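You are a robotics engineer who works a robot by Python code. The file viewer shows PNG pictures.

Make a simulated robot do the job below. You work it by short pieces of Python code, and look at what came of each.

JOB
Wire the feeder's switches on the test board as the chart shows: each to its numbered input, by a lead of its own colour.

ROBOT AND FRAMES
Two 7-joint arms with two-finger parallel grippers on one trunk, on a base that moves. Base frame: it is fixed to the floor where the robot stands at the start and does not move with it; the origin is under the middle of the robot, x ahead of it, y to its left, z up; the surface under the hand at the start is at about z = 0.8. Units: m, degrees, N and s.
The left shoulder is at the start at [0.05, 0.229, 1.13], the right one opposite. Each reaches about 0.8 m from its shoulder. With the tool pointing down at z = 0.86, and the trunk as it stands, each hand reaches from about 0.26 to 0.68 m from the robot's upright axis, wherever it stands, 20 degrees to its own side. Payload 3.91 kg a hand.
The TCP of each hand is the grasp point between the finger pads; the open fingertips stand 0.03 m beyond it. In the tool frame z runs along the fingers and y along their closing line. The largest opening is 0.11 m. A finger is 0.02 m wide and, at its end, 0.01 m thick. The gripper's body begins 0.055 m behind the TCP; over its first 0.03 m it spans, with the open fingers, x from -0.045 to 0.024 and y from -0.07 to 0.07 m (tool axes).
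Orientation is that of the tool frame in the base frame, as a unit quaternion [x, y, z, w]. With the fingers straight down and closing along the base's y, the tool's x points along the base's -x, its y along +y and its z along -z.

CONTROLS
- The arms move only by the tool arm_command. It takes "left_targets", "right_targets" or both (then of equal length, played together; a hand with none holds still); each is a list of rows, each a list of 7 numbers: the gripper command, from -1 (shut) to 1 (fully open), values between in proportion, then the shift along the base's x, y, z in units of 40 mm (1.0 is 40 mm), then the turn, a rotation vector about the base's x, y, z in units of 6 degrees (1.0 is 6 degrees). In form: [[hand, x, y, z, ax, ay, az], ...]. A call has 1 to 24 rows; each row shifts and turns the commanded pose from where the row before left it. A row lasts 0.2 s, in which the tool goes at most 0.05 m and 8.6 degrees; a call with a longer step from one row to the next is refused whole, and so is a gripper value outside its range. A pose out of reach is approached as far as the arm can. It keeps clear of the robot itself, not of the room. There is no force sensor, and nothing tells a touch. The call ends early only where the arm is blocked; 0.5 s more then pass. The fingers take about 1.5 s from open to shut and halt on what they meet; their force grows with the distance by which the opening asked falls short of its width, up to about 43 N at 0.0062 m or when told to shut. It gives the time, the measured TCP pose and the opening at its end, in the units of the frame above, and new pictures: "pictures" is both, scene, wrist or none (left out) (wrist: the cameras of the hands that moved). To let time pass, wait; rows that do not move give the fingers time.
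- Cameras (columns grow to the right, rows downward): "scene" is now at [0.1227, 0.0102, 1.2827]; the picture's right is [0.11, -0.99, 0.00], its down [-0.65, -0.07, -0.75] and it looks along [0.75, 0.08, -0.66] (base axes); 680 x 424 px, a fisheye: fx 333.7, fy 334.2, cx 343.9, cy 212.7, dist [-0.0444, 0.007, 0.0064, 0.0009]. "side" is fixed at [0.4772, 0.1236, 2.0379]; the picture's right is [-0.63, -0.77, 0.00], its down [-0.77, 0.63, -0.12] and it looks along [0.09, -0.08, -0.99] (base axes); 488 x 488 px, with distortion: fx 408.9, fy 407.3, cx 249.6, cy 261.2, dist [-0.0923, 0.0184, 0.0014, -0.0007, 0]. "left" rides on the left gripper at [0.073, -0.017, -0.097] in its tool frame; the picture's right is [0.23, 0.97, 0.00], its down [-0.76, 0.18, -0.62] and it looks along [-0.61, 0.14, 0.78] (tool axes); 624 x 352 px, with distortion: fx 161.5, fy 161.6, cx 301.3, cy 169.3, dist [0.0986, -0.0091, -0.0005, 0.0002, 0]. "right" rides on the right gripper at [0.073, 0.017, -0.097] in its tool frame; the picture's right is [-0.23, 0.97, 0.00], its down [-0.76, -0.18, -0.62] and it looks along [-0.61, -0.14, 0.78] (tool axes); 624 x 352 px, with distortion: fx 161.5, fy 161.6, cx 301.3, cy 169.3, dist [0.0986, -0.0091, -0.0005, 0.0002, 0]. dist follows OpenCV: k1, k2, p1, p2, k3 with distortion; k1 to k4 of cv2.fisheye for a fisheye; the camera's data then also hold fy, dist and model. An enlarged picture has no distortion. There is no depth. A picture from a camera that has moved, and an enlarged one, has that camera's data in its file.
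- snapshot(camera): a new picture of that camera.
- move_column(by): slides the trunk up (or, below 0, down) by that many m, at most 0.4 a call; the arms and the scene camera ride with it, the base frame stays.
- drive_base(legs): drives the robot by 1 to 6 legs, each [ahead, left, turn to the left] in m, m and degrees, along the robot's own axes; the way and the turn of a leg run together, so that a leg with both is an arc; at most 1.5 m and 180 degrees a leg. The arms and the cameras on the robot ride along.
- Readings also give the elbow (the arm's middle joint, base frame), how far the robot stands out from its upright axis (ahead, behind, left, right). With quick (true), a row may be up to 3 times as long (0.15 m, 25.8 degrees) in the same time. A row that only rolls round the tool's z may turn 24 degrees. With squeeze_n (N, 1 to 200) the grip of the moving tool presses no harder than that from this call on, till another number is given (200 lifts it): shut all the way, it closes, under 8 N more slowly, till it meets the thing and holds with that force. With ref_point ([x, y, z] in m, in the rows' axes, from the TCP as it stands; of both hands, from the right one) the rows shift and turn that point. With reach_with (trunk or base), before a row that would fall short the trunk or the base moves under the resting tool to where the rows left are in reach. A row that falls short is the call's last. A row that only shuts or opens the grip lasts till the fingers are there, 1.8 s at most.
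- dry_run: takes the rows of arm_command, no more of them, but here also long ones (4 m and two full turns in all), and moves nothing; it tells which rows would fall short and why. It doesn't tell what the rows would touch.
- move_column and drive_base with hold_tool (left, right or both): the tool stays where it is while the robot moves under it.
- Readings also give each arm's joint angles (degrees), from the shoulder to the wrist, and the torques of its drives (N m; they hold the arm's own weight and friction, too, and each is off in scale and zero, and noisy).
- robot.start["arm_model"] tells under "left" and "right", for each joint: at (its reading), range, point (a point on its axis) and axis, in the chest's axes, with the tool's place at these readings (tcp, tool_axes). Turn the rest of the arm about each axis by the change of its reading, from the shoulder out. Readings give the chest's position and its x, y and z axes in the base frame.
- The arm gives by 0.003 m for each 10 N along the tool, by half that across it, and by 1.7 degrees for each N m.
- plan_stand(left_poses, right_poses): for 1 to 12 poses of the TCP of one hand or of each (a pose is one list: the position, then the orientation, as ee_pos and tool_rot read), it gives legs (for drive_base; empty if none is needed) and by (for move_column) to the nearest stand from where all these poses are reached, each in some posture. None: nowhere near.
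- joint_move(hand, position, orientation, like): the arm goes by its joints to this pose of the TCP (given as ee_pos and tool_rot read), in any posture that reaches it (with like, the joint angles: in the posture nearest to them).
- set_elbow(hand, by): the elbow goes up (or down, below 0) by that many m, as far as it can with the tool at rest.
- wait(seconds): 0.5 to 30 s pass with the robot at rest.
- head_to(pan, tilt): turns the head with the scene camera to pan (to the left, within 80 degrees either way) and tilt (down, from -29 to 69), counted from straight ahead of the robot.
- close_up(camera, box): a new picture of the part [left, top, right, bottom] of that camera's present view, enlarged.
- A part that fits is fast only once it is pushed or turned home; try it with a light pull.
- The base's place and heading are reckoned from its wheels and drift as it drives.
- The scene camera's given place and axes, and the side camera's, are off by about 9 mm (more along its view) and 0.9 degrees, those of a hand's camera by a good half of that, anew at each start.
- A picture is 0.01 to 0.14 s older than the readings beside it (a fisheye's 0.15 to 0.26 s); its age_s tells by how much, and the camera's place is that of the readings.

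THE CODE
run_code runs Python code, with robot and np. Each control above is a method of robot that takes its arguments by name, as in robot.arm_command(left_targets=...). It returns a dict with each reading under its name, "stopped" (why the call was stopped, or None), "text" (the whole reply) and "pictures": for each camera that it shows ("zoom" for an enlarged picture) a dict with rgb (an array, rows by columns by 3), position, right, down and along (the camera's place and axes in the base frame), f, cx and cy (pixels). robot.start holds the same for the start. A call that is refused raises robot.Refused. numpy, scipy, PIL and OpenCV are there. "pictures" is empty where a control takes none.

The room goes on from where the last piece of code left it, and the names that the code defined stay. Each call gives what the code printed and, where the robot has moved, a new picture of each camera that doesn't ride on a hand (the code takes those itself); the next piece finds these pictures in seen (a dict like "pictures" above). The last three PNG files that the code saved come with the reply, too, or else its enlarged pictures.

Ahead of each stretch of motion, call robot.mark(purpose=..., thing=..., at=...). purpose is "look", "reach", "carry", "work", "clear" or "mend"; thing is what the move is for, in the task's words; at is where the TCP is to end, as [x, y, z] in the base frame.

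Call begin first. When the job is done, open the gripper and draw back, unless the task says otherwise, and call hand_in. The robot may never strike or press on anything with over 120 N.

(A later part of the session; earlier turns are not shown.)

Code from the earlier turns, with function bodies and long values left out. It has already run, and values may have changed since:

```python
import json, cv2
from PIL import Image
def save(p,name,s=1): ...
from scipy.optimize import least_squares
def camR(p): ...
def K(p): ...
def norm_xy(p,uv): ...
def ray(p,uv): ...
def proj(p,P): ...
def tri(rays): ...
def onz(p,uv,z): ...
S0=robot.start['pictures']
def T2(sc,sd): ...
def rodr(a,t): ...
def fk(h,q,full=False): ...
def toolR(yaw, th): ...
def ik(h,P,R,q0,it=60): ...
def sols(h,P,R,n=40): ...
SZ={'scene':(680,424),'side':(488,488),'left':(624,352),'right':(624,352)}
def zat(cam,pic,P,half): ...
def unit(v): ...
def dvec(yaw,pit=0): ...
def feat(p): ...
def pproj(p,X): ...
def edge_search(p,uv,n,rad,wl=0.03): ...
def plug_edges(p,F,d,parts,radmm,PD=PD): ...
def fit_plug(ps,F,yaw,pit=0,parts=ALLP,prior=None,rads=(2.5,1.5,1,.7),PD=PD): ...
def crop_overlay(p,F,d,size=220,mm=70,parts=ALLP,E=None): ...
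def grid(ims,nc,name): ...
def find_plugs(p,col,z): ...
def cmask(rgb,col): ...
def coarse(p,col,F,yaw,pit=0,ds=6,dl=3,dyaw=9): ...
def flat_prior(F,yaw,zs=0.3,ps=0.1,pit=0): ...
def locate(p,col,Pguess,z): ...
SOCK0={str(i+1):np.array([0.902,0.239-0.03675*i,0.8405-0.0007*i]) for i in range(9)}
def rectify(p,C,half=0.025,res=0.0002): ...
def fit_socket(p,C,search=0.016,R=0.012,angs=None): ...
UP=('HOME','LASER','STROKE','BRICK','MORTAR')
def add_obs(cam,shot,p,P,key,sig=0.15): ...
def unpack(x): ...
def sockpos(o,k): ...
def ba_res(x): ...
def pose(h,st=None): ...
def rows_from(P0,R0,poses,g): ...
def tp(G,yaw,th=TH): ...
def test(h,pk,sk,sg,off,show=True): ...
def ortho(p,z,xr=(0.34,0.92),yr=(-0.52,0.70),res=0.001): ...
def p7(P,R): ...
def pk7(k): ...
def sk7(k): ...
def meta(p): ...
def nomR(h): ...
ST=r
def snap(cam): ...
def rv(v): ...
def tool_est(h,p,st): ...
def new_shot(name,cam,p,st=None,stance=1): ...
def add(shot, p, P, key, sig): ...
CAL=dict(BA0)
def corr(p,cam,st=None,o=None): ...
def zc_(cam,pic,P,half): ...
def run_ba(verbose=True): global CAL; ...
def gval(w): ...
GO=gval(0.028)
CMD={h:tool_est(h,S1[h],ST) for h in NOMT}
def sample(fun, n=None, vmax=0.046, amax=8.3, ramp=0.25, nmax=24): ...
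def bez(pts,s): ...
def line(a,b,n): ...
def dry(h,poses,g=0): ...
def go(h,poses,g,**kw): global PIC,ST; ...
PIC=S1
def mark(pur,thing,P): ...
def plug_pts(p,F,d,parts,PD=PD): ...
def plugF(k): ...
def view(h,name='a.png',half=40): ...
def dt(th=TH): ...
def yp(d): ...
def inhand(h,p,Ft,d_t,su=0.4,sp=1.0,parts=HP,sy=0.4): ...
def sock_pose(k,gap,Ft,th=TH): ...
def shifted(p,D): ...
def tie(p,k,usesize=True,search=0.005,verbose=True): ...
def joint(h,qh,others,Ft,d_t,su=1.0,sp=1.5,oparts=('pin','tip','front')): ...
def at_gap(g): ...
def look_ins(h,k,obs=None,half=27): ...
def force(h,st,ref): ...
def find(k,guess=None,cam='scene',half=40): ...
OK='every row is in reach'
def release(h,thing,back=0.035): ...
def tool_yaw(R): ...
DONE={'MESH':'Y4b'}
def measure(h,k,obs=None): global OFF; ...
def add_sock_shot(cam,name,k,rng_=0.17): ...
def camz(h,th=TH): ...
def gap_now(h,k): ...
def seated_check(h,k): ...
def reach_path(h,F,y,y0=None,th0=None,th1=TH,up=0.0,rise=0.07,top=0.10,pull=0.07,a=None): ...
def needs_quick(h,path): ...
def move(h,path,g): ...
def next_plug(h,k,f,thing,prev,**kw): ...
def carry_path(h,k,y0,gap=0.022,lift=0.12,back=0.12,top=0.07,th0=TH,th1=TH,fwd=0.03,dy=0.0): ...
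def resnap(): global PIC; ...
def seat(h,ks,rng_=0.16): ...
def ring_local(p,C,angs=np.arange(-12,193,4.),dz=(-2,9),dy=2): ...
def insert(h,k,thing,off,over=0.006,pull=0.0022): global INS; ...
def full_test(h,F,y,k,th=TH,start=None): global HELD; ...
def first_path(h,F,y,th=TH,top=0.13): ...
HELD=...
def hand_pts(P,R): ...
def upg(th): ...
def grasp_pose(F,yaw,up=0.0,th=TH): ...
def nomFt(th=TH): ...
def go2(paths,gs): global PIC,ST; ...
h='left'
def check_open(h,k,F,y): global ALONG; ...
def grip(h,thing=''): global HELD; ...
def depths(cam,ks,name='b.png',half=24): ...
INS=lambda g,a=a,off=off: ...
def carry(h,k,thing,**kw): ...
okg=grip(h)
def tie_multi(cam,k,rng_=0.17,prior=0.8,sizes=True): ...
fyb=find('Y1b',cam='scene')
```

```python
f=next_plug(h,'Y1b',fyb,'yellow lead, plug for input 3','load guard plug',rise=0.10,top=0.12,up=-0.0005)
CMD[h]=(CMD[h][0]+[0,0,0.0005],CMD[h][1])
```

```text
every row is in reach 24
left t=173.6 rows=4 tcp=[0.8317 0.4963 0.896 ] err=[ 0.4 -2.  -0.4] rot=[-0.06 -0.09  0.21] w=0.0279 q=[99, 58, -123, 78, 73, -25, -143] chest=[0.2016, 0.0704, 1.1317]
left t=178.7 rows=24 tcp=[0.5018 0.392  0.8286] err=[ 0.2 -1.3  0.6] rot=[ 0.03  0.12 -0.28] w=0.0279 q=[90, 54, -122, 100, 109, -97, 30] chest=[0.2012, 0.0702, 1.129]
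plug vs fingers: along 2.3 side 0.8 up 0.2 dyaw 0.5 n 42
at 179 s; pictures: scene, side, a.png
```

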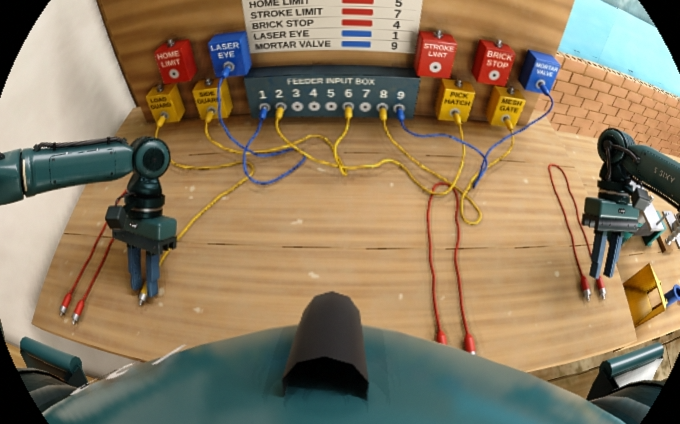

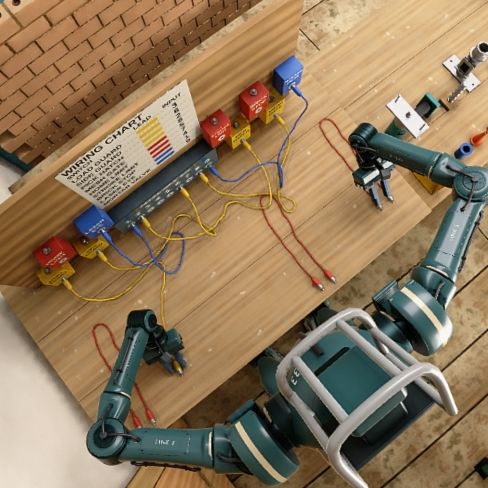

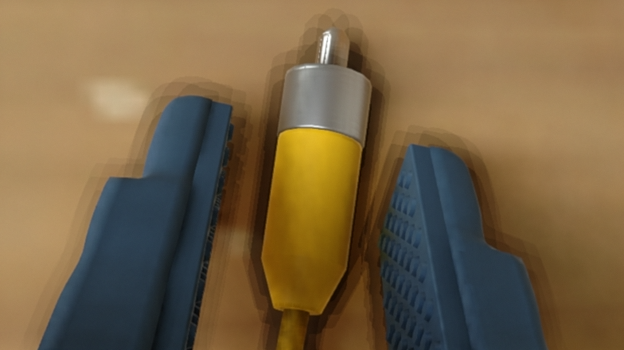

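```python
def grip_carry(h,k,thing,undo,**kw):
    okg=grip(h);CMD[h]=(CMD[h][0]+[0,0,-undo],CMD[h][1]);HELD['dt']=dt(HELD['th'])[0];HELD['Ft'][1]=0
    if okg and carry(h,k,thing,**kw): measure(h,k)
CMD[h]=(CMD[h][0]+[0.0003,-0.0008,0],CMD[h][1])
grip_carry(h,'3','yellow lead to input 3',0.0005,lift=0.14,top=0.09)
```

```text
left t=179.5 rows=1 tcp=[0.5027 0.3908 0.8287] err=[ 0.8 -1.7  0.3] rot=[ 0.02  0.11 -0.27] w=0.0127 q=[90, 53, -122, 100, 109, -97, 30] chest=[0.2011, 0.0701, 1.1289]
in hand: along 1.02 side 0.35 up 0.24  dyaw -1.0 dpit 1.0  n 40 med 0.07
held up vs nominal 0.11
every row is in reach / every row is in reach 24
left t=184.8 rows=24 tcp=[0.834  0.1711 0.8697] err=[-1.   1.2 -1.6] rot=[ 0.16  0.14 -0.15] w=0.013 q=[98, 18, -126, 83, 48, -47, -86] chest=[0.2003, 0.0707, 1.1271]
left tie [('1', 12.11, 0.0), ('2', 12.1, 0.09), ('3', 12.06, 0.01), ('4', 12.08, 0.03), ('5', 12.11, 0.02), ('6', 12.2, 0.11), ('7', 12.09, 0.04)] D [ 0.58 -0.01  0.5 ] sd [0.08 0.05 0.12]
in hand: along -0.36 side 0.19 up 0.02  dyaw -0.5 dpit 0.3  n 39 med 0.05
offset hand only [-22.82   0.93  -1.15] yaw -0.8 pit 0.1
at 185 s; pictures: scene, side, a.png
```

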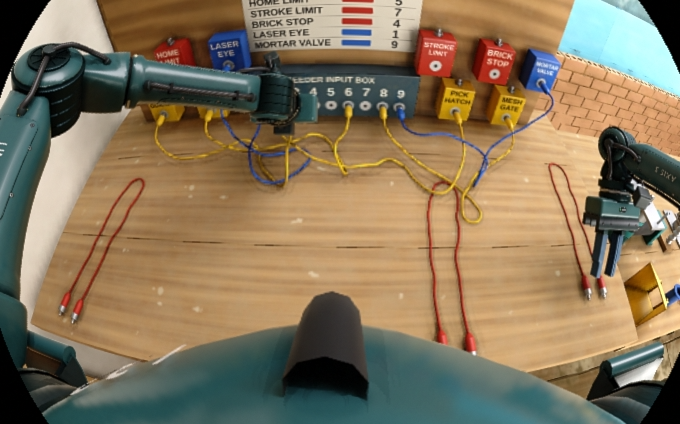

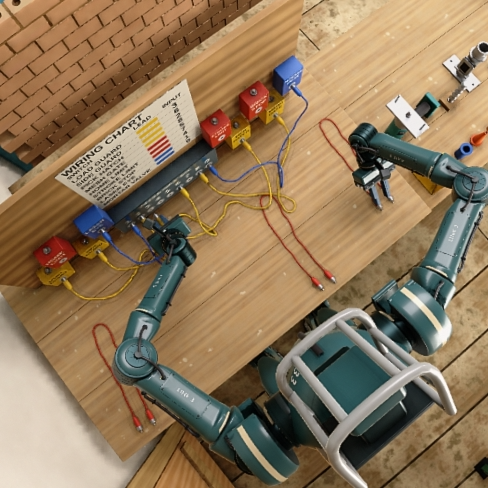

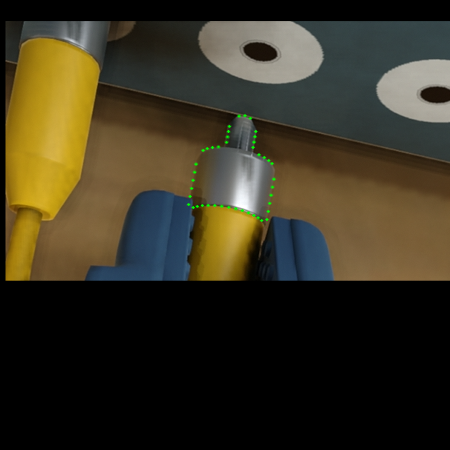

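```python
ok=insert(h,'3','plug the yellow lead into input 3',OFF,over=0.007)
fra=find('R1a',cam='scene');frb=find('R1b',cam='scene')
for th in(45,40):
    print(th,'a',full_test(h,fra['F'],fra['yaw'],'HOME',th));print(th,'b',full_test(h,frb['F'],frb['yaw'],'HOME',th))
```

```text
left t=186.3 rows=6 tcp=[0.8569 0.1702 0.8717] err=[-7.9  1.2 -0.7] rot=[0.23 0.65 0.12] w=0.013 q=[97, 16, -125, 75, 54, -44, -93] chest=[0.1999, 0.0702, 1.1269]
force [15.6 -3.2 -1.9]
gap -0.09 side 0.14 slip -0.01 ring R 12.04 inl 1.00 n 19
left t=187.1 rows=2 tcp=[0.8564 0.1695 0.8717] err=[ 0.8  0.5 -0.7] rot=[ 0.09  0.18 -0.1 ] w=0.013 q=[97, 16, -125, 76, 52, -44, -91] chest=[0.2021, 0.0711, 1.1267]
force [-5.7  1.3  3.7]
gap -0.04 side 0.11 slip -0.02 ring R 12.03 inl 1.00 n 18
HOLDS
R1a scene [0.4116 0.5954 0.8059] 168.2 moved [-0. -0. -0.] n 54 0.15
R1b scene [0.4038 0.5523 0.8059] 168.6 moved [-0.  0. -0.] n 55 0.15
45 a ('every row is in reach', 9, 23)
45 b ('every row is in reach', 9, 23)
40 a ('every row is in reach', 9, 23)
40 b ('every row is in reach', 9, 23)
at 187 s; pictures: scene, side, a.png
```

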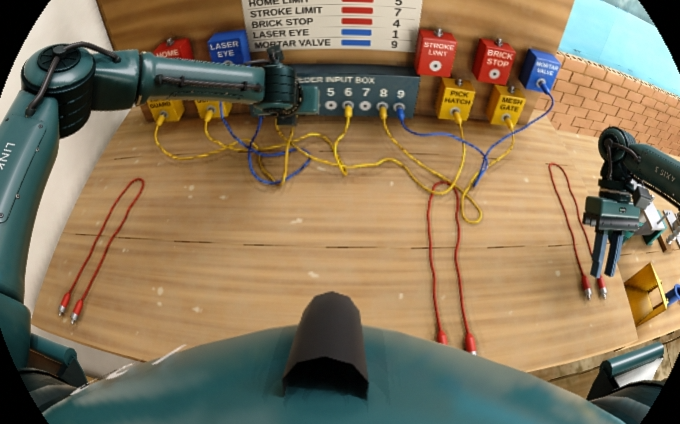

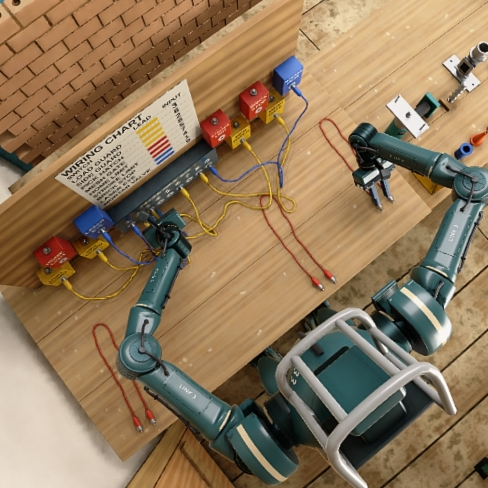

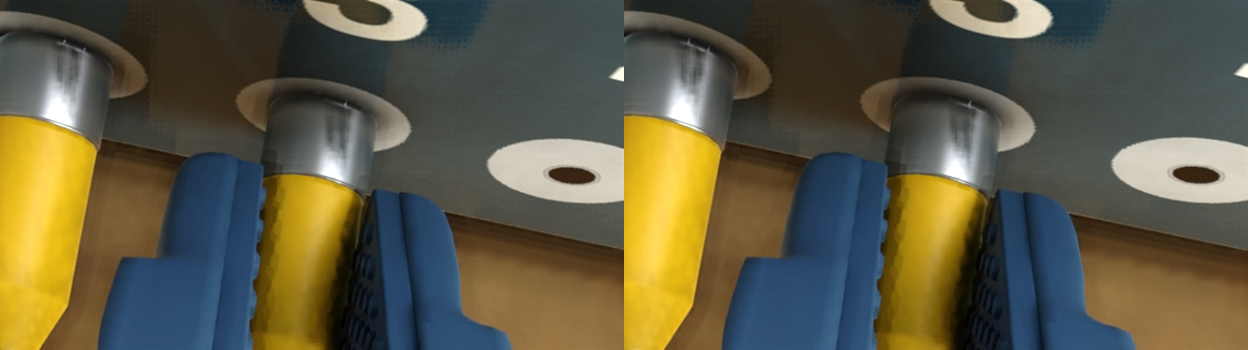

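```python
chest=np.array(ST['chest position']);q=np.array(ST['left_joint angles'],float)
a=CMD[h];b=(a[0]-0.035*a[1][:,2],a[1])
for nm,ff in(('a',fra),('b',frb)):
    q=np.array(ST['left_joint angles'],float);mx=0
    for P,R in reach_path(h,ff['F'],ff['yaw'],a=b,rise=0.10,top=0.12):
        q,ok_=ik(h,P-chest,R,q);e=fk(h,q,True)[2][3]+chest;mx=max(mx,e[1])
    print(nm,ok_,np.round(q),e,'max elbow y',mx,'hand max y',hand_pts(P,R)[:,1].max())
ps=corr(S0['side'],'side');im=cv2.resize(np.ascontiguousarray(S0['side']['rgb'],dtype=np.uint8),None,fx=2,fy=2)
for x in(0.2,0.3,0.4):
    for z in(0,.4,.8,1.0,1.2):
        u,v=proj(ps,[x,0.737,z])[0]*2;cv2.circle(im,(int(u),int(v)),3,(255,0,0),-1)
Image.fromarray(im[600:,:560]).resize((1120,752)).save('a.png')
pl0=corr(S0['left'],'left',robot.start);im=cv2.resize(np.ascontiguousarray(S0['left']['rgb'],dtype=np.uint8),None,fx=2,fy=2)
for x in(0.2,0.3,0.4):
    for z in(0,.4,.8,1.0,1.2):
        u,v=proj(pl0,[x,0.737,z])[0]*2;cv2.circle(im,(int(u),int(v)),3,(255,0,0),-1)
Image.fromarray(im[:400,648:]).resize((1200,800)).save('b.png')
```

```text
a True [ 105.   77. -139.   93.   93. -100.    2.] [0.334  0.5997 1.1332] max elbow y 0.6033909740377634 hand max y 0.6529720312369676
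b True [ 104.   77. -138.  101.   95. -100.   10.] [0.3361 0.5991 1.1322] max elbow y 0.6024460506256313 hand max y 0.6102476402792089
at 187 s; pictures: a.png, b.png
```

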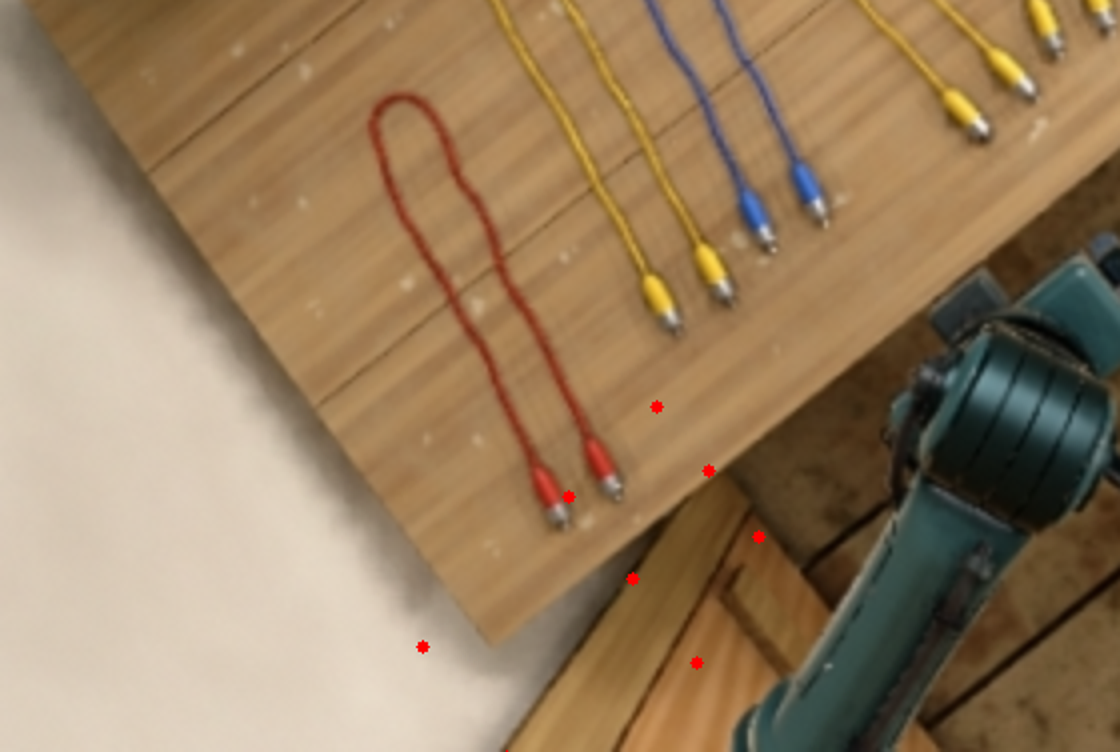

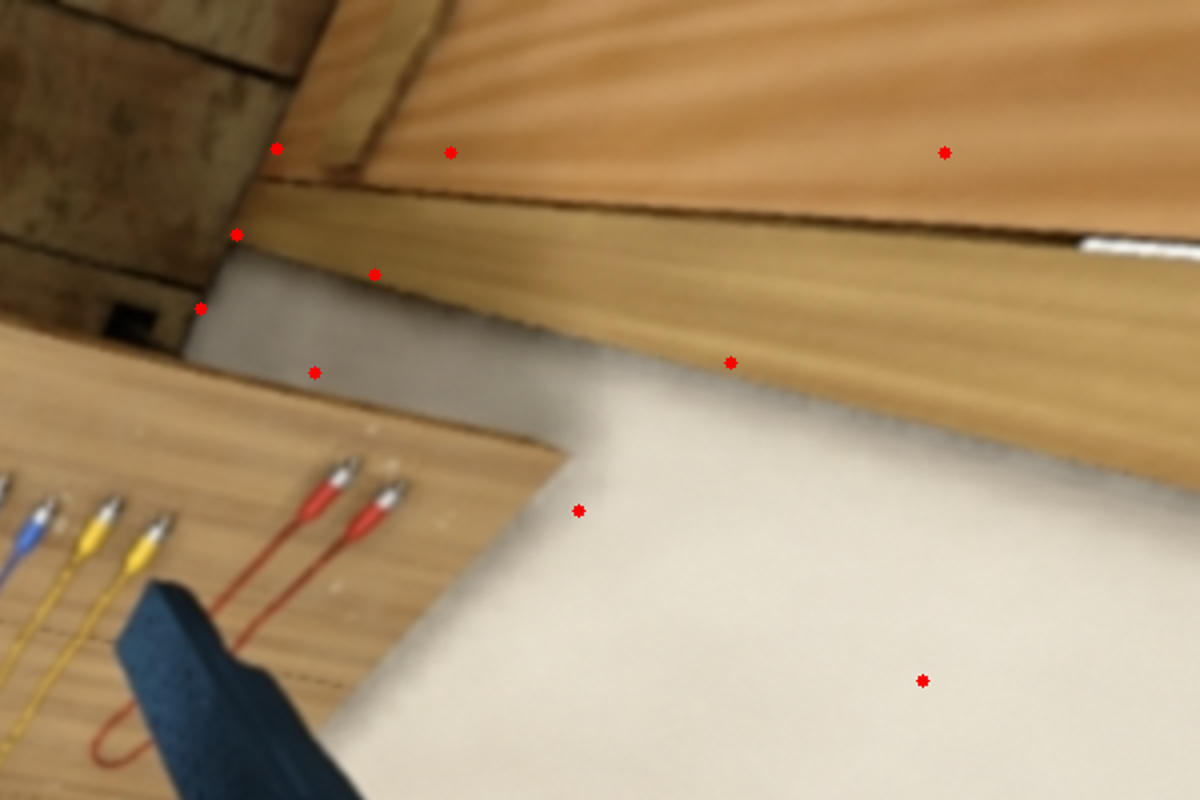

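```python
f=next_plug(h,'R1b',frb,'red lead, plug for the home limit','input 3 plug',rise=0.12,top=0.12,up=-0.0005)
CMD[h]=(CMD[h][0]+[0,0,0.0005],CMD[h][1]);print(ST['left_elbow'],ST['stands out'])
```

```text
every row is in reach 24
left t=189.1 rows=4 tcp=[0.8313 0.1692 0.8961] err=[ 0.5  0.2 -1. ] rot=[ 0.07  0.18 -0.09] w=0.028 q=[101, 19, -124, 86, 50, -49, -88] chest=[0.2017, 0.0711, 1.1267]
left t=194.3 rows=24 tcp=[0.4385 0.5451 0.8284] err=[-0.8 -0.   0.5] rot=[ 0.31  0.08 -0.18] w=0.0278 q=[98, 78, -130, 101, 93, -102, 10] chest=[0.2021, 0.0694, 1.1254]
plug vs fingers: along -0.1 side -0.7 up 0.4 dyaw 0.9 n 42
[0.3324, 0.5975, 1.1242] [0.496, 0.295, 0.59, 0.575]
at 194 s; pictures: scene, side, a.png
```

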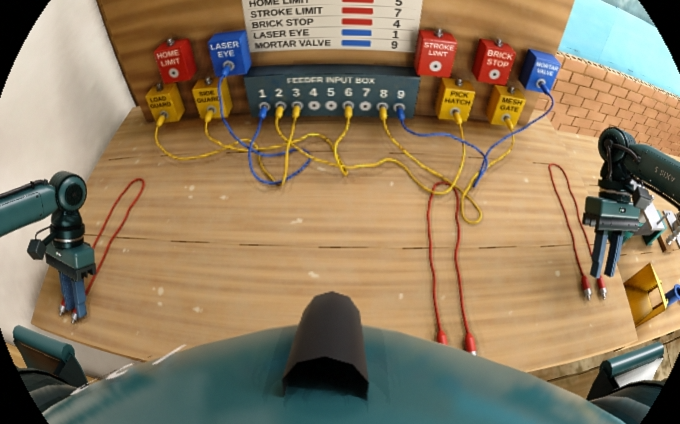

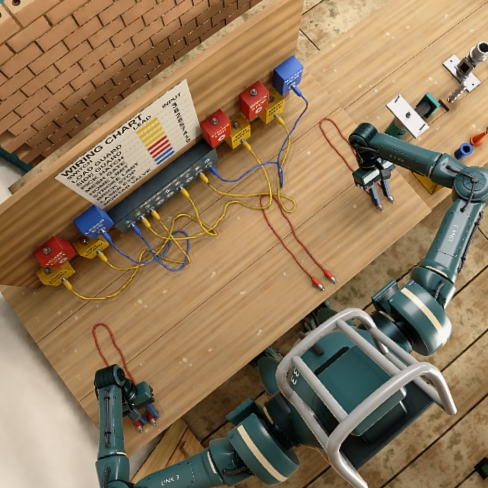

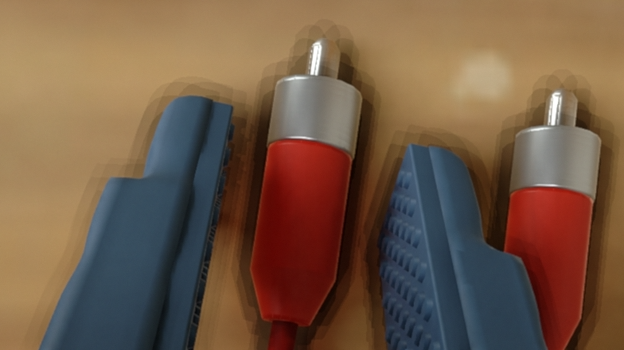

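```python
grip_carry(h,'HOME','red lead to the home limit',0.0005,lift=0.11,top=0.01,fwd=0.05)
```

```text
left t=195.0 rows=1 tcp=[0.4387 0.5455 0.8287] err=[-0.6  0.4  0.3] rot=[ 0.19 -0.09 -0.19] w=0.0123 q=[98, 78, -130, 100, 93, -102, 10] chest=[0.2021, 0.0694, 1.1255]
in hand: along 1.34 side 0.36 up 0.21  dyaw -0.8 dpit 1.1  n 38 med 0.05
held up vs nominal 0.28
every row is in reach / every row is in reach 24
left t=200.2 rows=24 tcp=[0.8365 0.4326 0.9797] err=[-1.1 -0.4 -1.3] rot=[ 0.11  0.05 -0.09] w=0.0124 q=[110, 55, -123, 86, 72, -37, -136] chest=[0.2, 0.0702, 1.1298]
left tie [('HOME', 12.07, 0.01), ('LASER', 12.17, 0.17)] D [0.18 0.31 0.  ] sd [0.15 0.06 0.25]
in hand: along -0.43 side -0.13 up 0.50  dyaw 1.2 dpit 1.6  n 37 med 0.10
offset hand only [-23.35   0.21  -0.69] yaw 1.0 pit 1.6
at 200 s; pictures: scene, side, a.png
```

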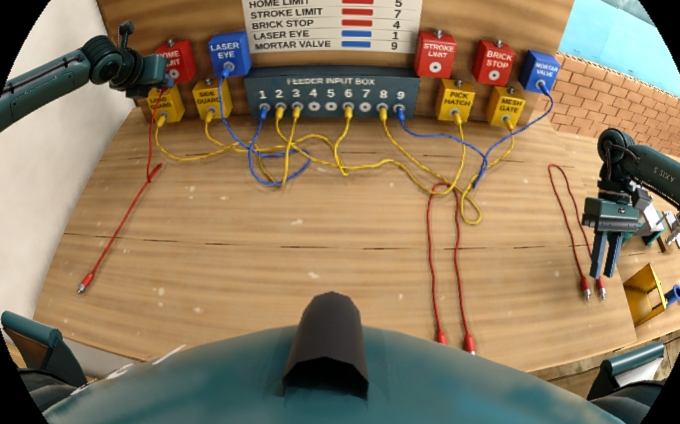

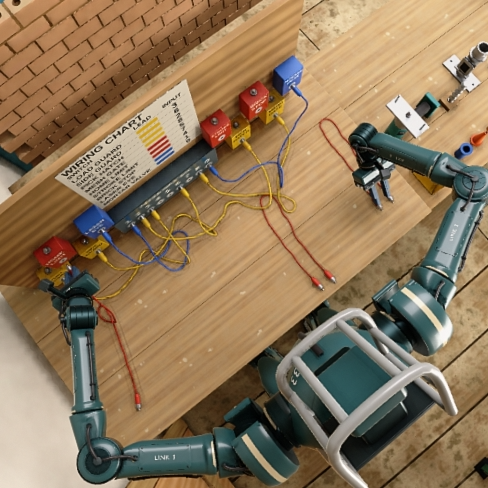

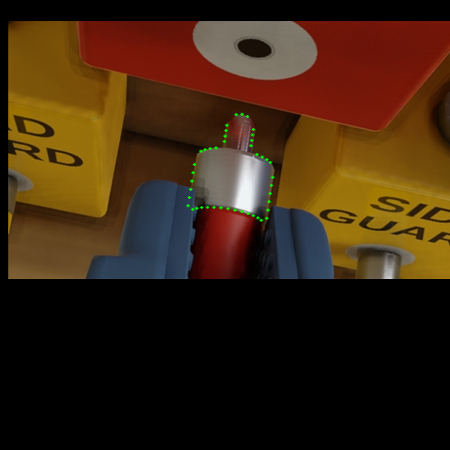

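```python
ok=insert(h,'HOME','plug the red lead into the home limit',OFF+[0,-0.0001,-0.0003],over=0.007)
fra=find('R1a',guess=[0.48,0.57],cam='scene');print(full_test(h,fra['F'],fra['yaw'],'5'))
save(zc_('scene',corr(PIC['scene'],'scene'),np.array([.68,0.5,.8]),75),'b.png',1.0)
```

```text
left t=201.7 rows=6 tcp=[0.8595 0.4333 0.9811] err=[-8.4  0.5 -0.9] rot=[ 0.1   0.96 -0.16] w=0.0123 q=[108, 51, -121, 78, 79, -37, -142] chest=[0.1982, 0.0716, 1.1303]
force [15.4  1.5 -0.6]
gap 0.17 side 0.11 slip -0.14 ring R 12.03 inl 1.00 n 20
left t=202.4 rows=2 tcp=[0.8599 0.4333 0.9805] err=[ 1.1  0.5 -1.5] rot=[ 0.17 -0.   -0.05] w=0.0123 q=[108, 52, -121, 80, 76, -37, -140] chest=[0.2017, 0.0705, 1.1297]
force [-4.1  0.9  0.7]
gap 0.25 side 0.11 slip -0.13 ring R 12.01 inl 1.00 n 19
HOLDS
R1a scene [0.4672 0.5593 0.8059] 154.6 moved [-13. -11.  -0.] n 58 0.14
('every row is in reach', 9, 23)
at 202 s; pictures: scene, side, a.png, b.png
```

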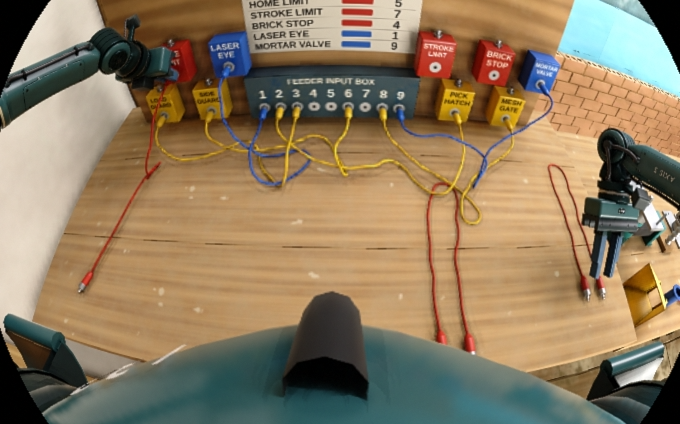

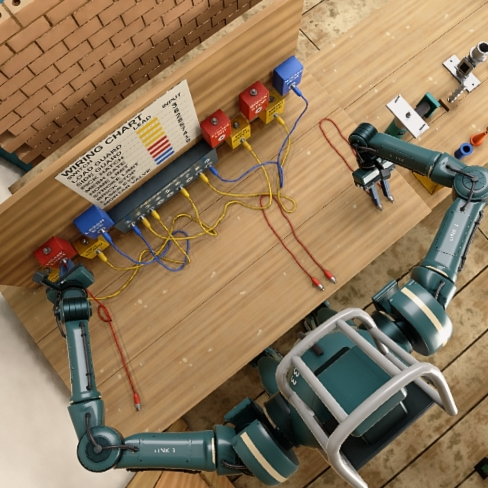

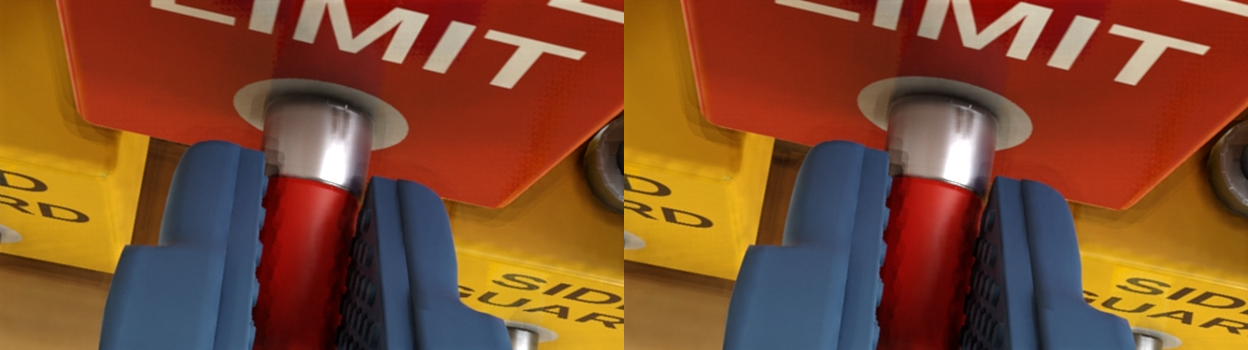

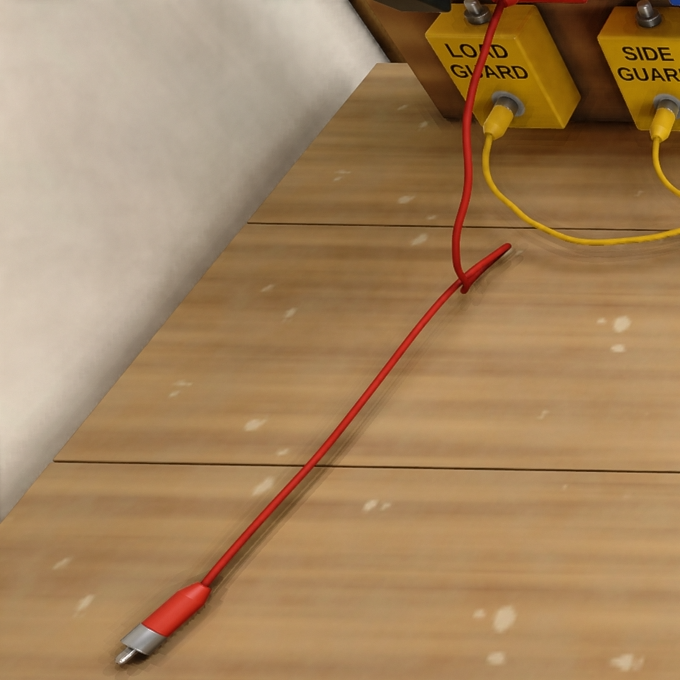

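```python
def seat2(ks,cams=('scene','side'),name='a.png'):
    pcs={c:corr(PIC[c],c) for c in cams};ims=[]
    for kk in ks:
        Cc=sockpos(CAL,kk);qs=[]
        for c in cams:
            p=zc_(c,pcs[c],Cc-[.015,0,0],{'scene':20,'side':12}.get(c,24));fs_=ring_local(p,Cc,dz=(-4,4),dy=3);o=np.array(p['position']);v=unit(fs_['P']-o)
            qs.append(shifted(p,Cc-(o+v*((Cc-o)@v))))
        f=fit_plug(qs,Cc-[.0003,0,0],0,0,parts=('collar','ring','body'),prior=lambda x:np.r_[(x[:3]-Cc*1000)/2,x[3]/2,x[4]/2],rads=(1.5,1,.7,.5))
        print(kk,np.round((f['F']-Cc)*1000,2),'yaw %.1f pit %.1f'%(f['yaw'],f['pit']),'n',f['n'])
        ims.append(np.clip(crop_overlay(qs[0],f['F'],f['d'],250,50,('ring','body'))*1.2,0,255).astype(np.uint8))
    grid(ims,6,name)
seat2(['1','2','3','6','8','9','SIDE','LASER','PICK','MESH','MORTAR'])
```

```text
1 [-0.15  0.09 -0.51] yaw 1.1 pit 1.0 n 78
2 [-0.28  0.01 -0.35] yaw 1.2 pit -0.6 n 71
3 [-0.26  0.09 -0.45] yaw 0.4 pit -1.5 n 70
6 [-0.15 -0.19 -0.66] yaw 0.4 pit -0.4 n 70
8 [-0.39  0.   -0.73] yaw 0.6 pit 0.2 n 74
9 [-0.6  -0.43 -1.3 ] yaw 0.7 pit -1.5 n 72
SIDE [-0.68  0.15 -0.49] yaw 2.7 pit -1.2 n 85
LASER [-0.6   0.1  -0.56] yaw 1.3 pit -0.9 n 82
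PICK [-0.25 -0.67 -1.04] yaw 0.6 pit -0.9 n 84
MESH [-0.4  -0.47 -0.71] yaw -0.5 pit 0.0 n 85
MORTAR [-0.32 -0.29 -0.35] yaw -0.4 pit 1.1 n 81
at 202 s; pictures: a.png
```

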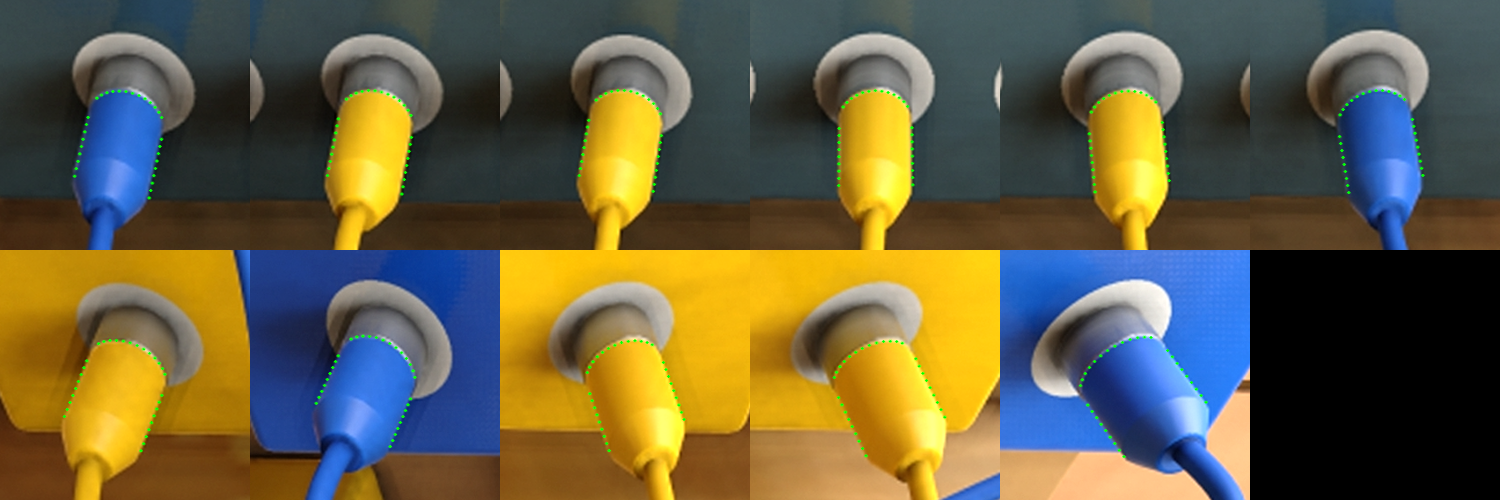

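```python
CMD[h]=(CMD[h][0]+[-0.0006,0.0003,-0.0005],CMD[h][1])
f=next_plug(h,'R1a',fra,'red lead, plug for input 5','home limit plug',rise=0.01,top=0.12,up=-0.0007)
CMD[h]=(CMD[h][0]+[0,0,0.0007],CMD[h][1]);print(ST['left_elbow'],ST['stands out'])
```

```text
every row is in reach 24
left t=203.8 rows=4 tcp=[0.8332 0.4334 1.0057] err=[-0.2  0.2 -0.5] rot=[ 0.08 -0.07 -0.01] w=0.0284 q=[113, 56, -121, 88, 74, -41, -138] chest=[0.2013, 0.0705, 1.1298]
left t=208.9 rows=24 tcp=[0.5002 0.5427 0.8283] err=[ 0.2 -1.   0.6] rot=[ 0.11  0.14 -0.07] w=0.0283 q=[92, 67, -124, 93, 90, -103, 1] chest=[0.2013, 0.07, 1.127]
plug vs fingers: along 3.0 side 0.3 up 0.4 dyaw -0.0 n 42
[0.3885, 0.58, 1.1238] [0.496, 0.295, 0.573, 0.575]
at 209 s; pictures: scene, side, a.png
```

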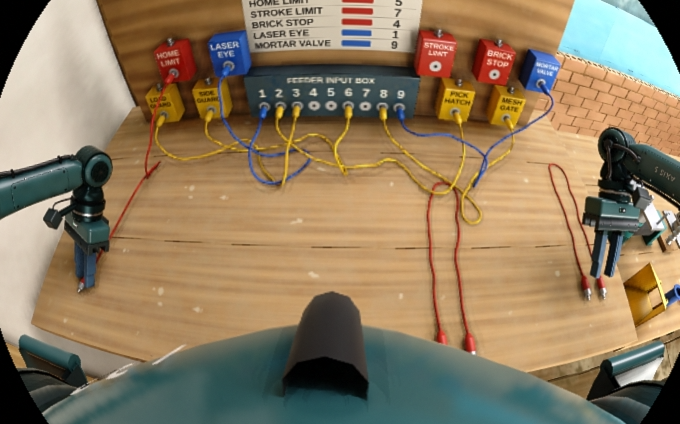

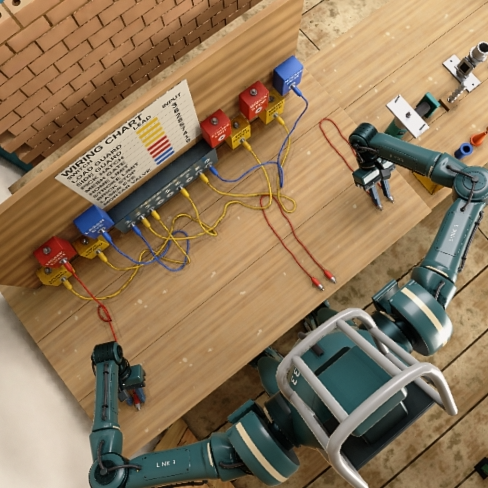

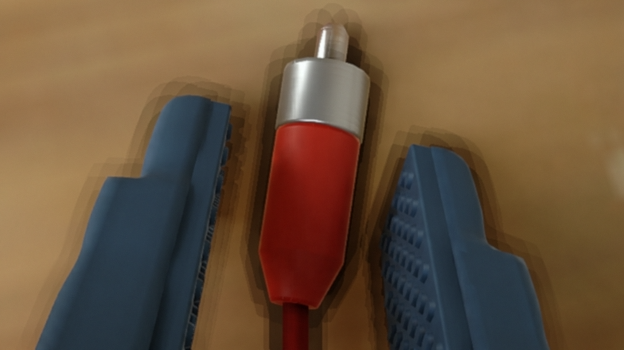

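```python
grip_carry(h,'5','red lead to input 5',0.0007,lift=0.15,top=0.10)
```

```text
left t=209.7 rows=1 tcp=[0.5009 0.5405 0.828 ] err=[ 0.9 -3.3 -0.4] rot=[-0.18  0.14  0.16] w=0.0128 q=[92, 67, -124, 93, 90, -103, 1] chest=[0.2013, 0.0697, 1.1268]
in hand: along 0.69 side 0.27 up 0.31  dyaw -1.1 dpit 1.1  n 41 med 0.06
held up vs nominal 0.58
every row is in reach / every row is in reach 24
left t=215.4 rows=24 tcp=[0.8334 0.0987 0.8708] err=[-1.1  0.8 -0. ] rot=[ 0.08 -0.17  0.25] w=0.0128 q=[94, 8, -121, 75, 50, -52, -86] chest=[0.2006, 0.0697, 1.13]
left tie [('1', 12.15, 0.15), ('2', 12.14, 0.16), ('3', 12.13, 0.1), ('4', 12.06, 0.05), ('5', 12.08, 0.02), ('6', 12.16, 0.03), ('7', 12.08, 0.06), ('8', 12.16, 0.05), ('9', 12.2, 0.13)] D [ 0.64  0.27 -0.11] sd [0.07 0.04 0.11]
in hand: along -0.28 side -0.11 up 0.23  dyaw 0.3 dpit 1.0  n 40 med 0.05
offset hand only [-22.72   1.44   0.33] yaw 0.5 pit 1.1
at 215 s; pictures: scene, side, a.png
```

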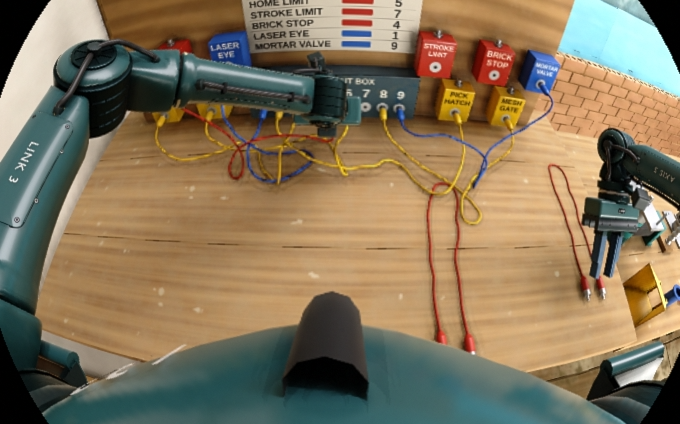

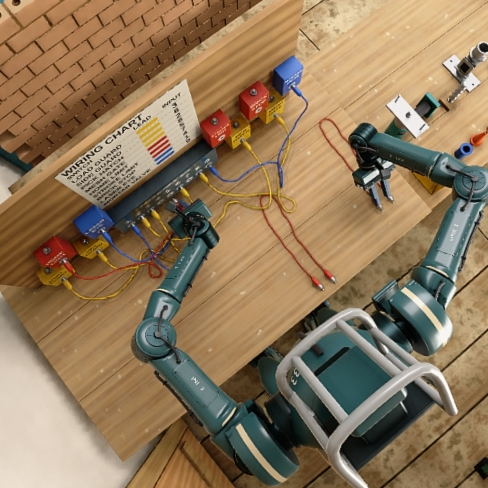

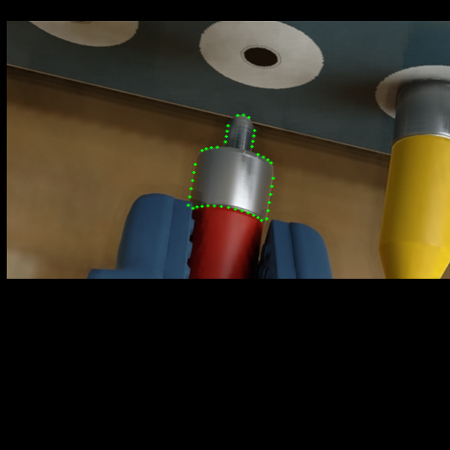

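```python
ok=insert(h,'5','plug the red lead into input 5',OFF-[0,0,0.0002],over=0.007)
depths(h,['1','2','3','5','6','8','9'],'b.png')
```

```text
left t=217.0 rows=6 tcp=[0.857  0.0977 0.8709] err=[-7.2  1.3  0.3] rot=[0.16 0.57 0.35] w=0.0128 q=[93, 6, -120, 67, 54, -49, -93] chest=[0.1996, 0.0718, 1.1306]
force [18.4 -4.9 -3.4]
gap 0.07 side 0.18 slip -0.04 ring R 12.05 inl 1.00 n 18
left t=217.5 rows=2 tcp=[0.8569 0.0981 0.8711] err=[1.9 1.6 0.5] rot=[ 0.07 -0.16  0.27] w=0.0128 q=[93, 6, -122, 68, 53, -48, -90] chest=[0.2006, 0.0704, 1.1307]
force [ 0.9 -2.2 -3. ]
gap 0.14 side 0.14 slip -0.03 ring R 12.03 inl 1.00 n 18
HOLDS
1 [-0.26 -0.09 -0.  ] n 21 ring 11.96 0.83
2 [-0.12 -0.07 -0.  ] n 21 ring 11.96 1.0
3 [-0.06  0.07  0.  ] n 17 ring 11.95 1.0
5 [-0.34 -0.15  0.  ] n 17 ring 12.02 1.0
6 [-0.32 -0.01  0.  ] n 18 ring 11.97 1.0
8 [-0.66  0.03 -0.  ] n 22 ring 12.0 0.98
9 [-0.69 -0.04  0.  ] n 17 ring 12.03 0.98
at 218 s; pictures: scene, side, a.png, b.png
```

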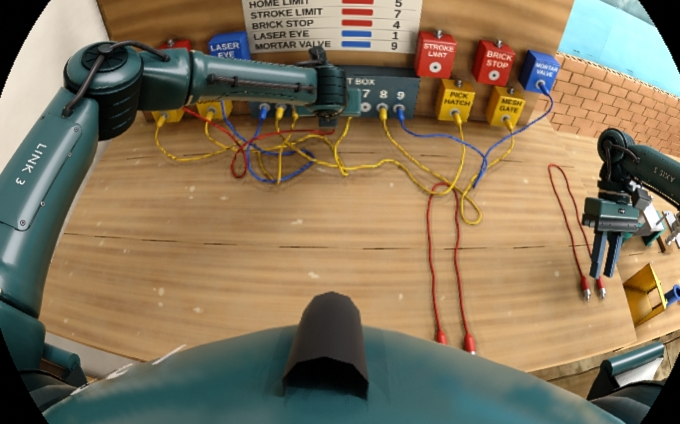

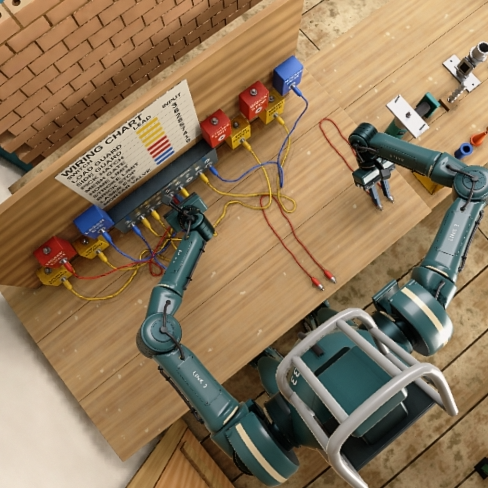

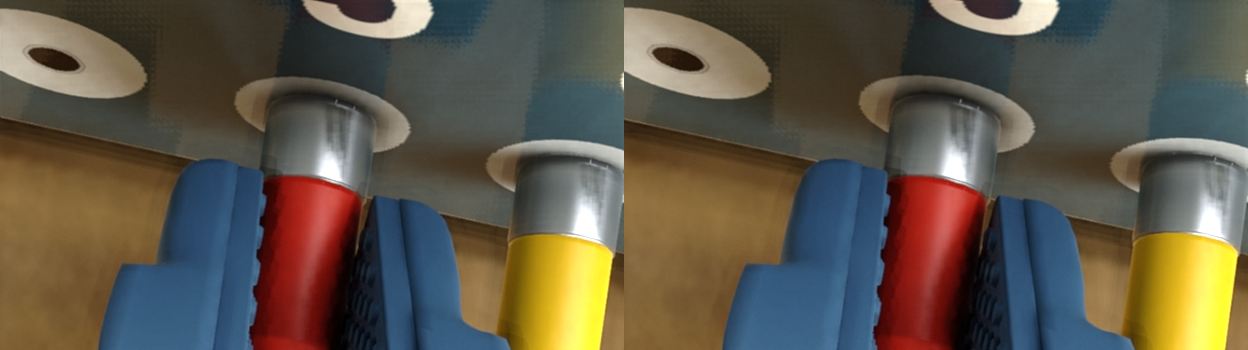

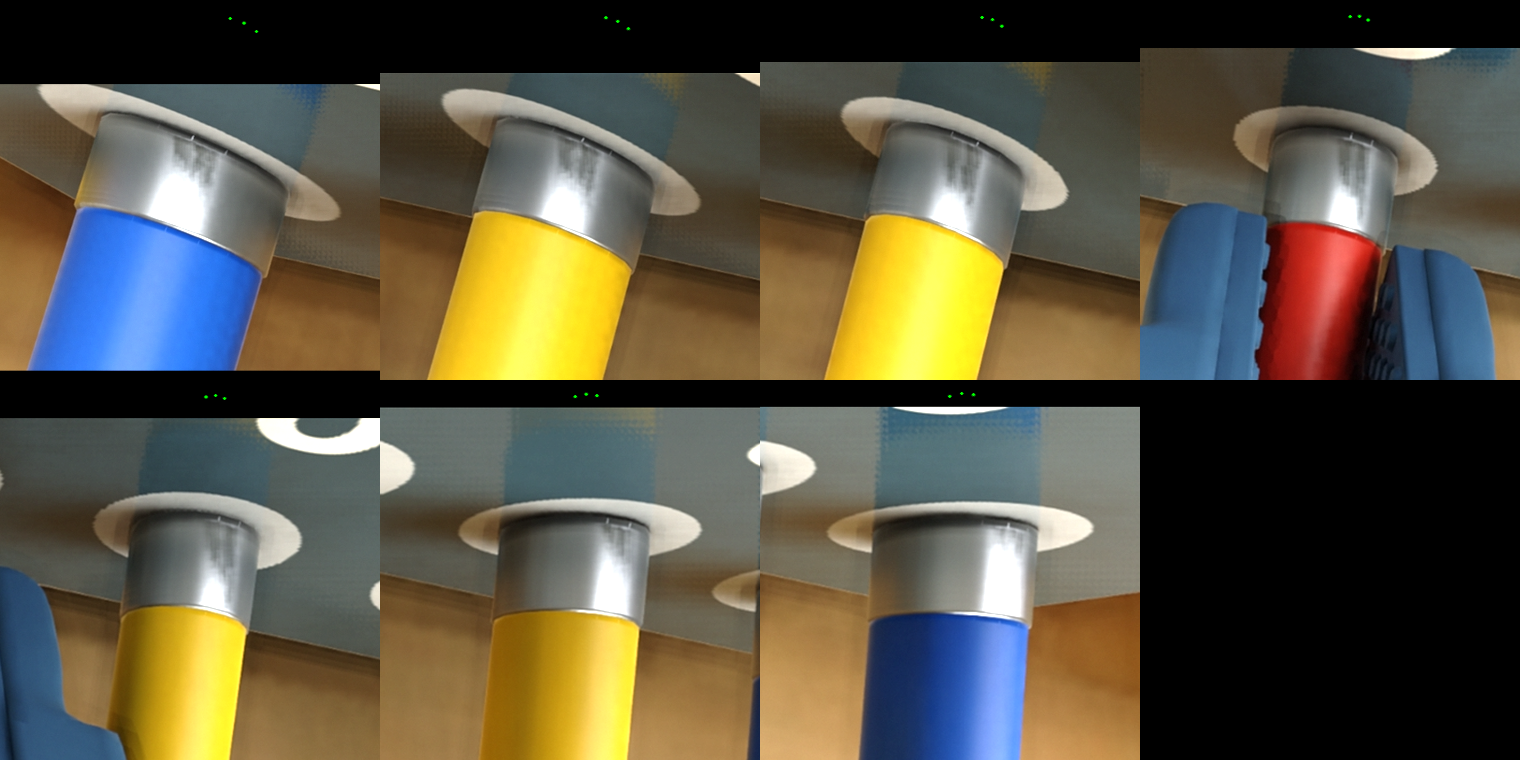

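```python
fr=find('R3a',cam='scene')
release('left','input 5 plug')
a=CMD['left'];G0=a[0]+.03*a[1][:,2]
pl_=sample(lambda s:tp(bez([G0,G0+[-0.07,0,0.11],[0.66,0.30,1.04],[0.65,0.42,1.04]],s),CAL['byaw'],45),vmax=0.04)
h='right';e=tool_est(h,PIC[h],ST);print('right now',np.round((e[0]-CMD[h][0])*1000,1))
gp=grasp_pose(fr['F'],fr['yaw'],-0.0003);n=len(pl_);pr_=[CMD[h]]*(n-6)+line(CMD[h],gp,6)
mark('reach','red lead, plug for the brick stop',gp[0])
r=go2({'left':pl_,'right':pr_},{'left':list(np.interp(np.arange(1,n+1),[2,n-1],[GO,1])),'right':GO})
CMD[h]=(CMD[h][0]+[0,0,0.0003],CMD[h][1])
f=check_open(h,'R3a',fr['F'],fr['yaw']);print(ST['left_elbow'],ST['stands out'])
```

```text
R3a scene [ 0.4746 -0.3781  0.8062] 177.6 moved [ 0. -1.  0.] n 57 0.11
left t=219.6 rows=4 tcp=[0.8294 0.0963 0.8954] err=[-0.9 -0.2  0. ] rot=[ 0.12  0.22 -0.12] w=0.028 q=[98, 8, -121, 78, 53, -53, -88] chest=[0.2005, 0.0704, 1.1306]
right now [-0.3  0.4 -1.2]
left None t 223.2 tcp [0.6293 0.4197 1.0601] err [ 0.5 -0.4 -1.1] [-0.38  0.08 -0.05] [136, 90, -121, 133, 70, -69, -134] [0.2019, 0.0705, 1.1279]
right None t 223.2 tcp [ 0.5102 -0.3802  0.8284] err [-0.5 -0.6  0. ] [0.18 0.19 0.09] [89, 66, -120, 83, -73, 103, -164] [0.2019, 0.0705, 1.1279]
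plug vs fingers: along 1.1 side 1.9 up 0.5 dyaw -1.8 n 39
[0.2692, 0.6053, 1.1306] [0.496, 0.295, 0.602, 0.569]
at 223 s; pictures: scene, side, a.png
```

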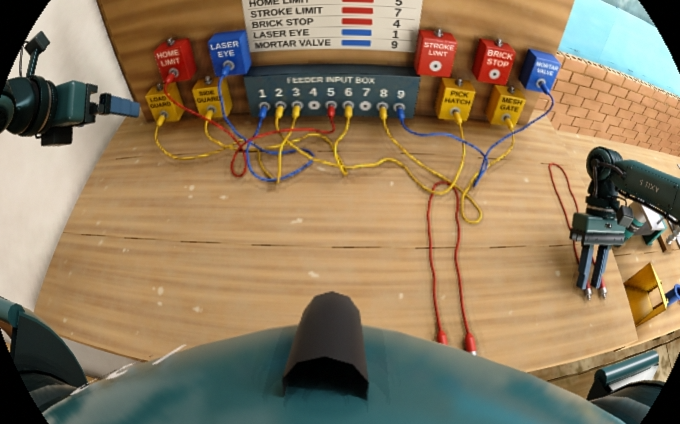

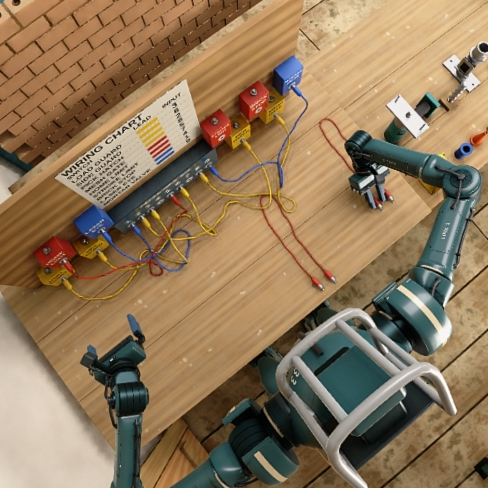

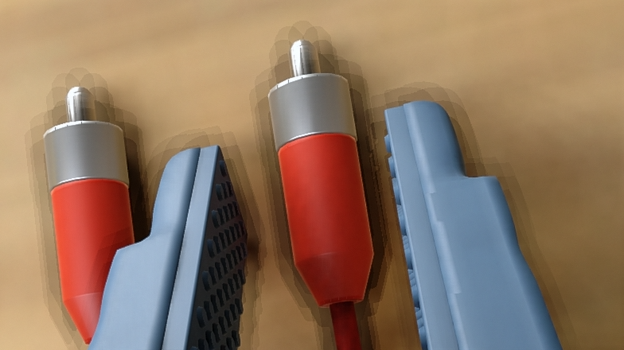

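```python
def bench_clear(path):
    z=[hand_pts(P,R)[hand_pts(P,R)[:,1]<-0.54,2].min() for P,R in path if (hand_pts(P,R)[:,1]<-0.54).any()]
    return min(z) if z else 9
HELD=dict(Ft=nomFt(),dt=dt()[0],th=45,yaw=fr['yaw'])
zc=bench_clear(carry_path(h,'BRICK',fr['yaw'],lift=0.14,top=0.02));print('lowest point beyond y=-0.54:',zc)
if zc>0.97: grip_carry(h,'BRICK','red lead to the brick stop',0.0003,lift=0.14,top=0.02)
```

```text
lowest point beyond y=-0.54: 1.0213972380705076
right t=223.9 rows=1 tcp=[ 0.5103 -0.3801  0.8284] err=[-0.5 -0.5 -0.3] rot=[0.13 0.18 0.12] w=0.0129 q=[89, 66, -120, 83, -73, 103, -164] chest=[0.2019, 0.0704, 1.1278]
in hand: along 0.31 side 0.00 up 0.20  dyaw -1.0 dpit 0.6  n 36 med 0.05
held up vs nominal 0.13
every row is in reach / every row is in reach 24
right t=229.2 rows=24 tcp=[ 0.8354 -0.2388  0.981 ] err=[-0.7 -1.6 -0.2] rot=[ 0.06 -0.14  0.26] w=0.0129 q=[108, 52, -118, 91, -116, 42, 55] chest=[0.2014, 0.0698, 1.1318]
right tie [('STROKE', 11.93, 0.2), ('BRICK', 11.99, 0.02), ('MORTAR', 12.15, 0.21)] D [-0.21 -0.25 -0.73] sd [0.09 0.05 0.15]
in hand: along -0.58 side -0.33 up 0.36  dyaw 0.3 dpit 1.0  n 43 med 0.04
offset hand only [-23.46  -1.21  -0.33] yaw 0.5 pit 1.1
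at 229 s; pictures: scene, side, a.png
```

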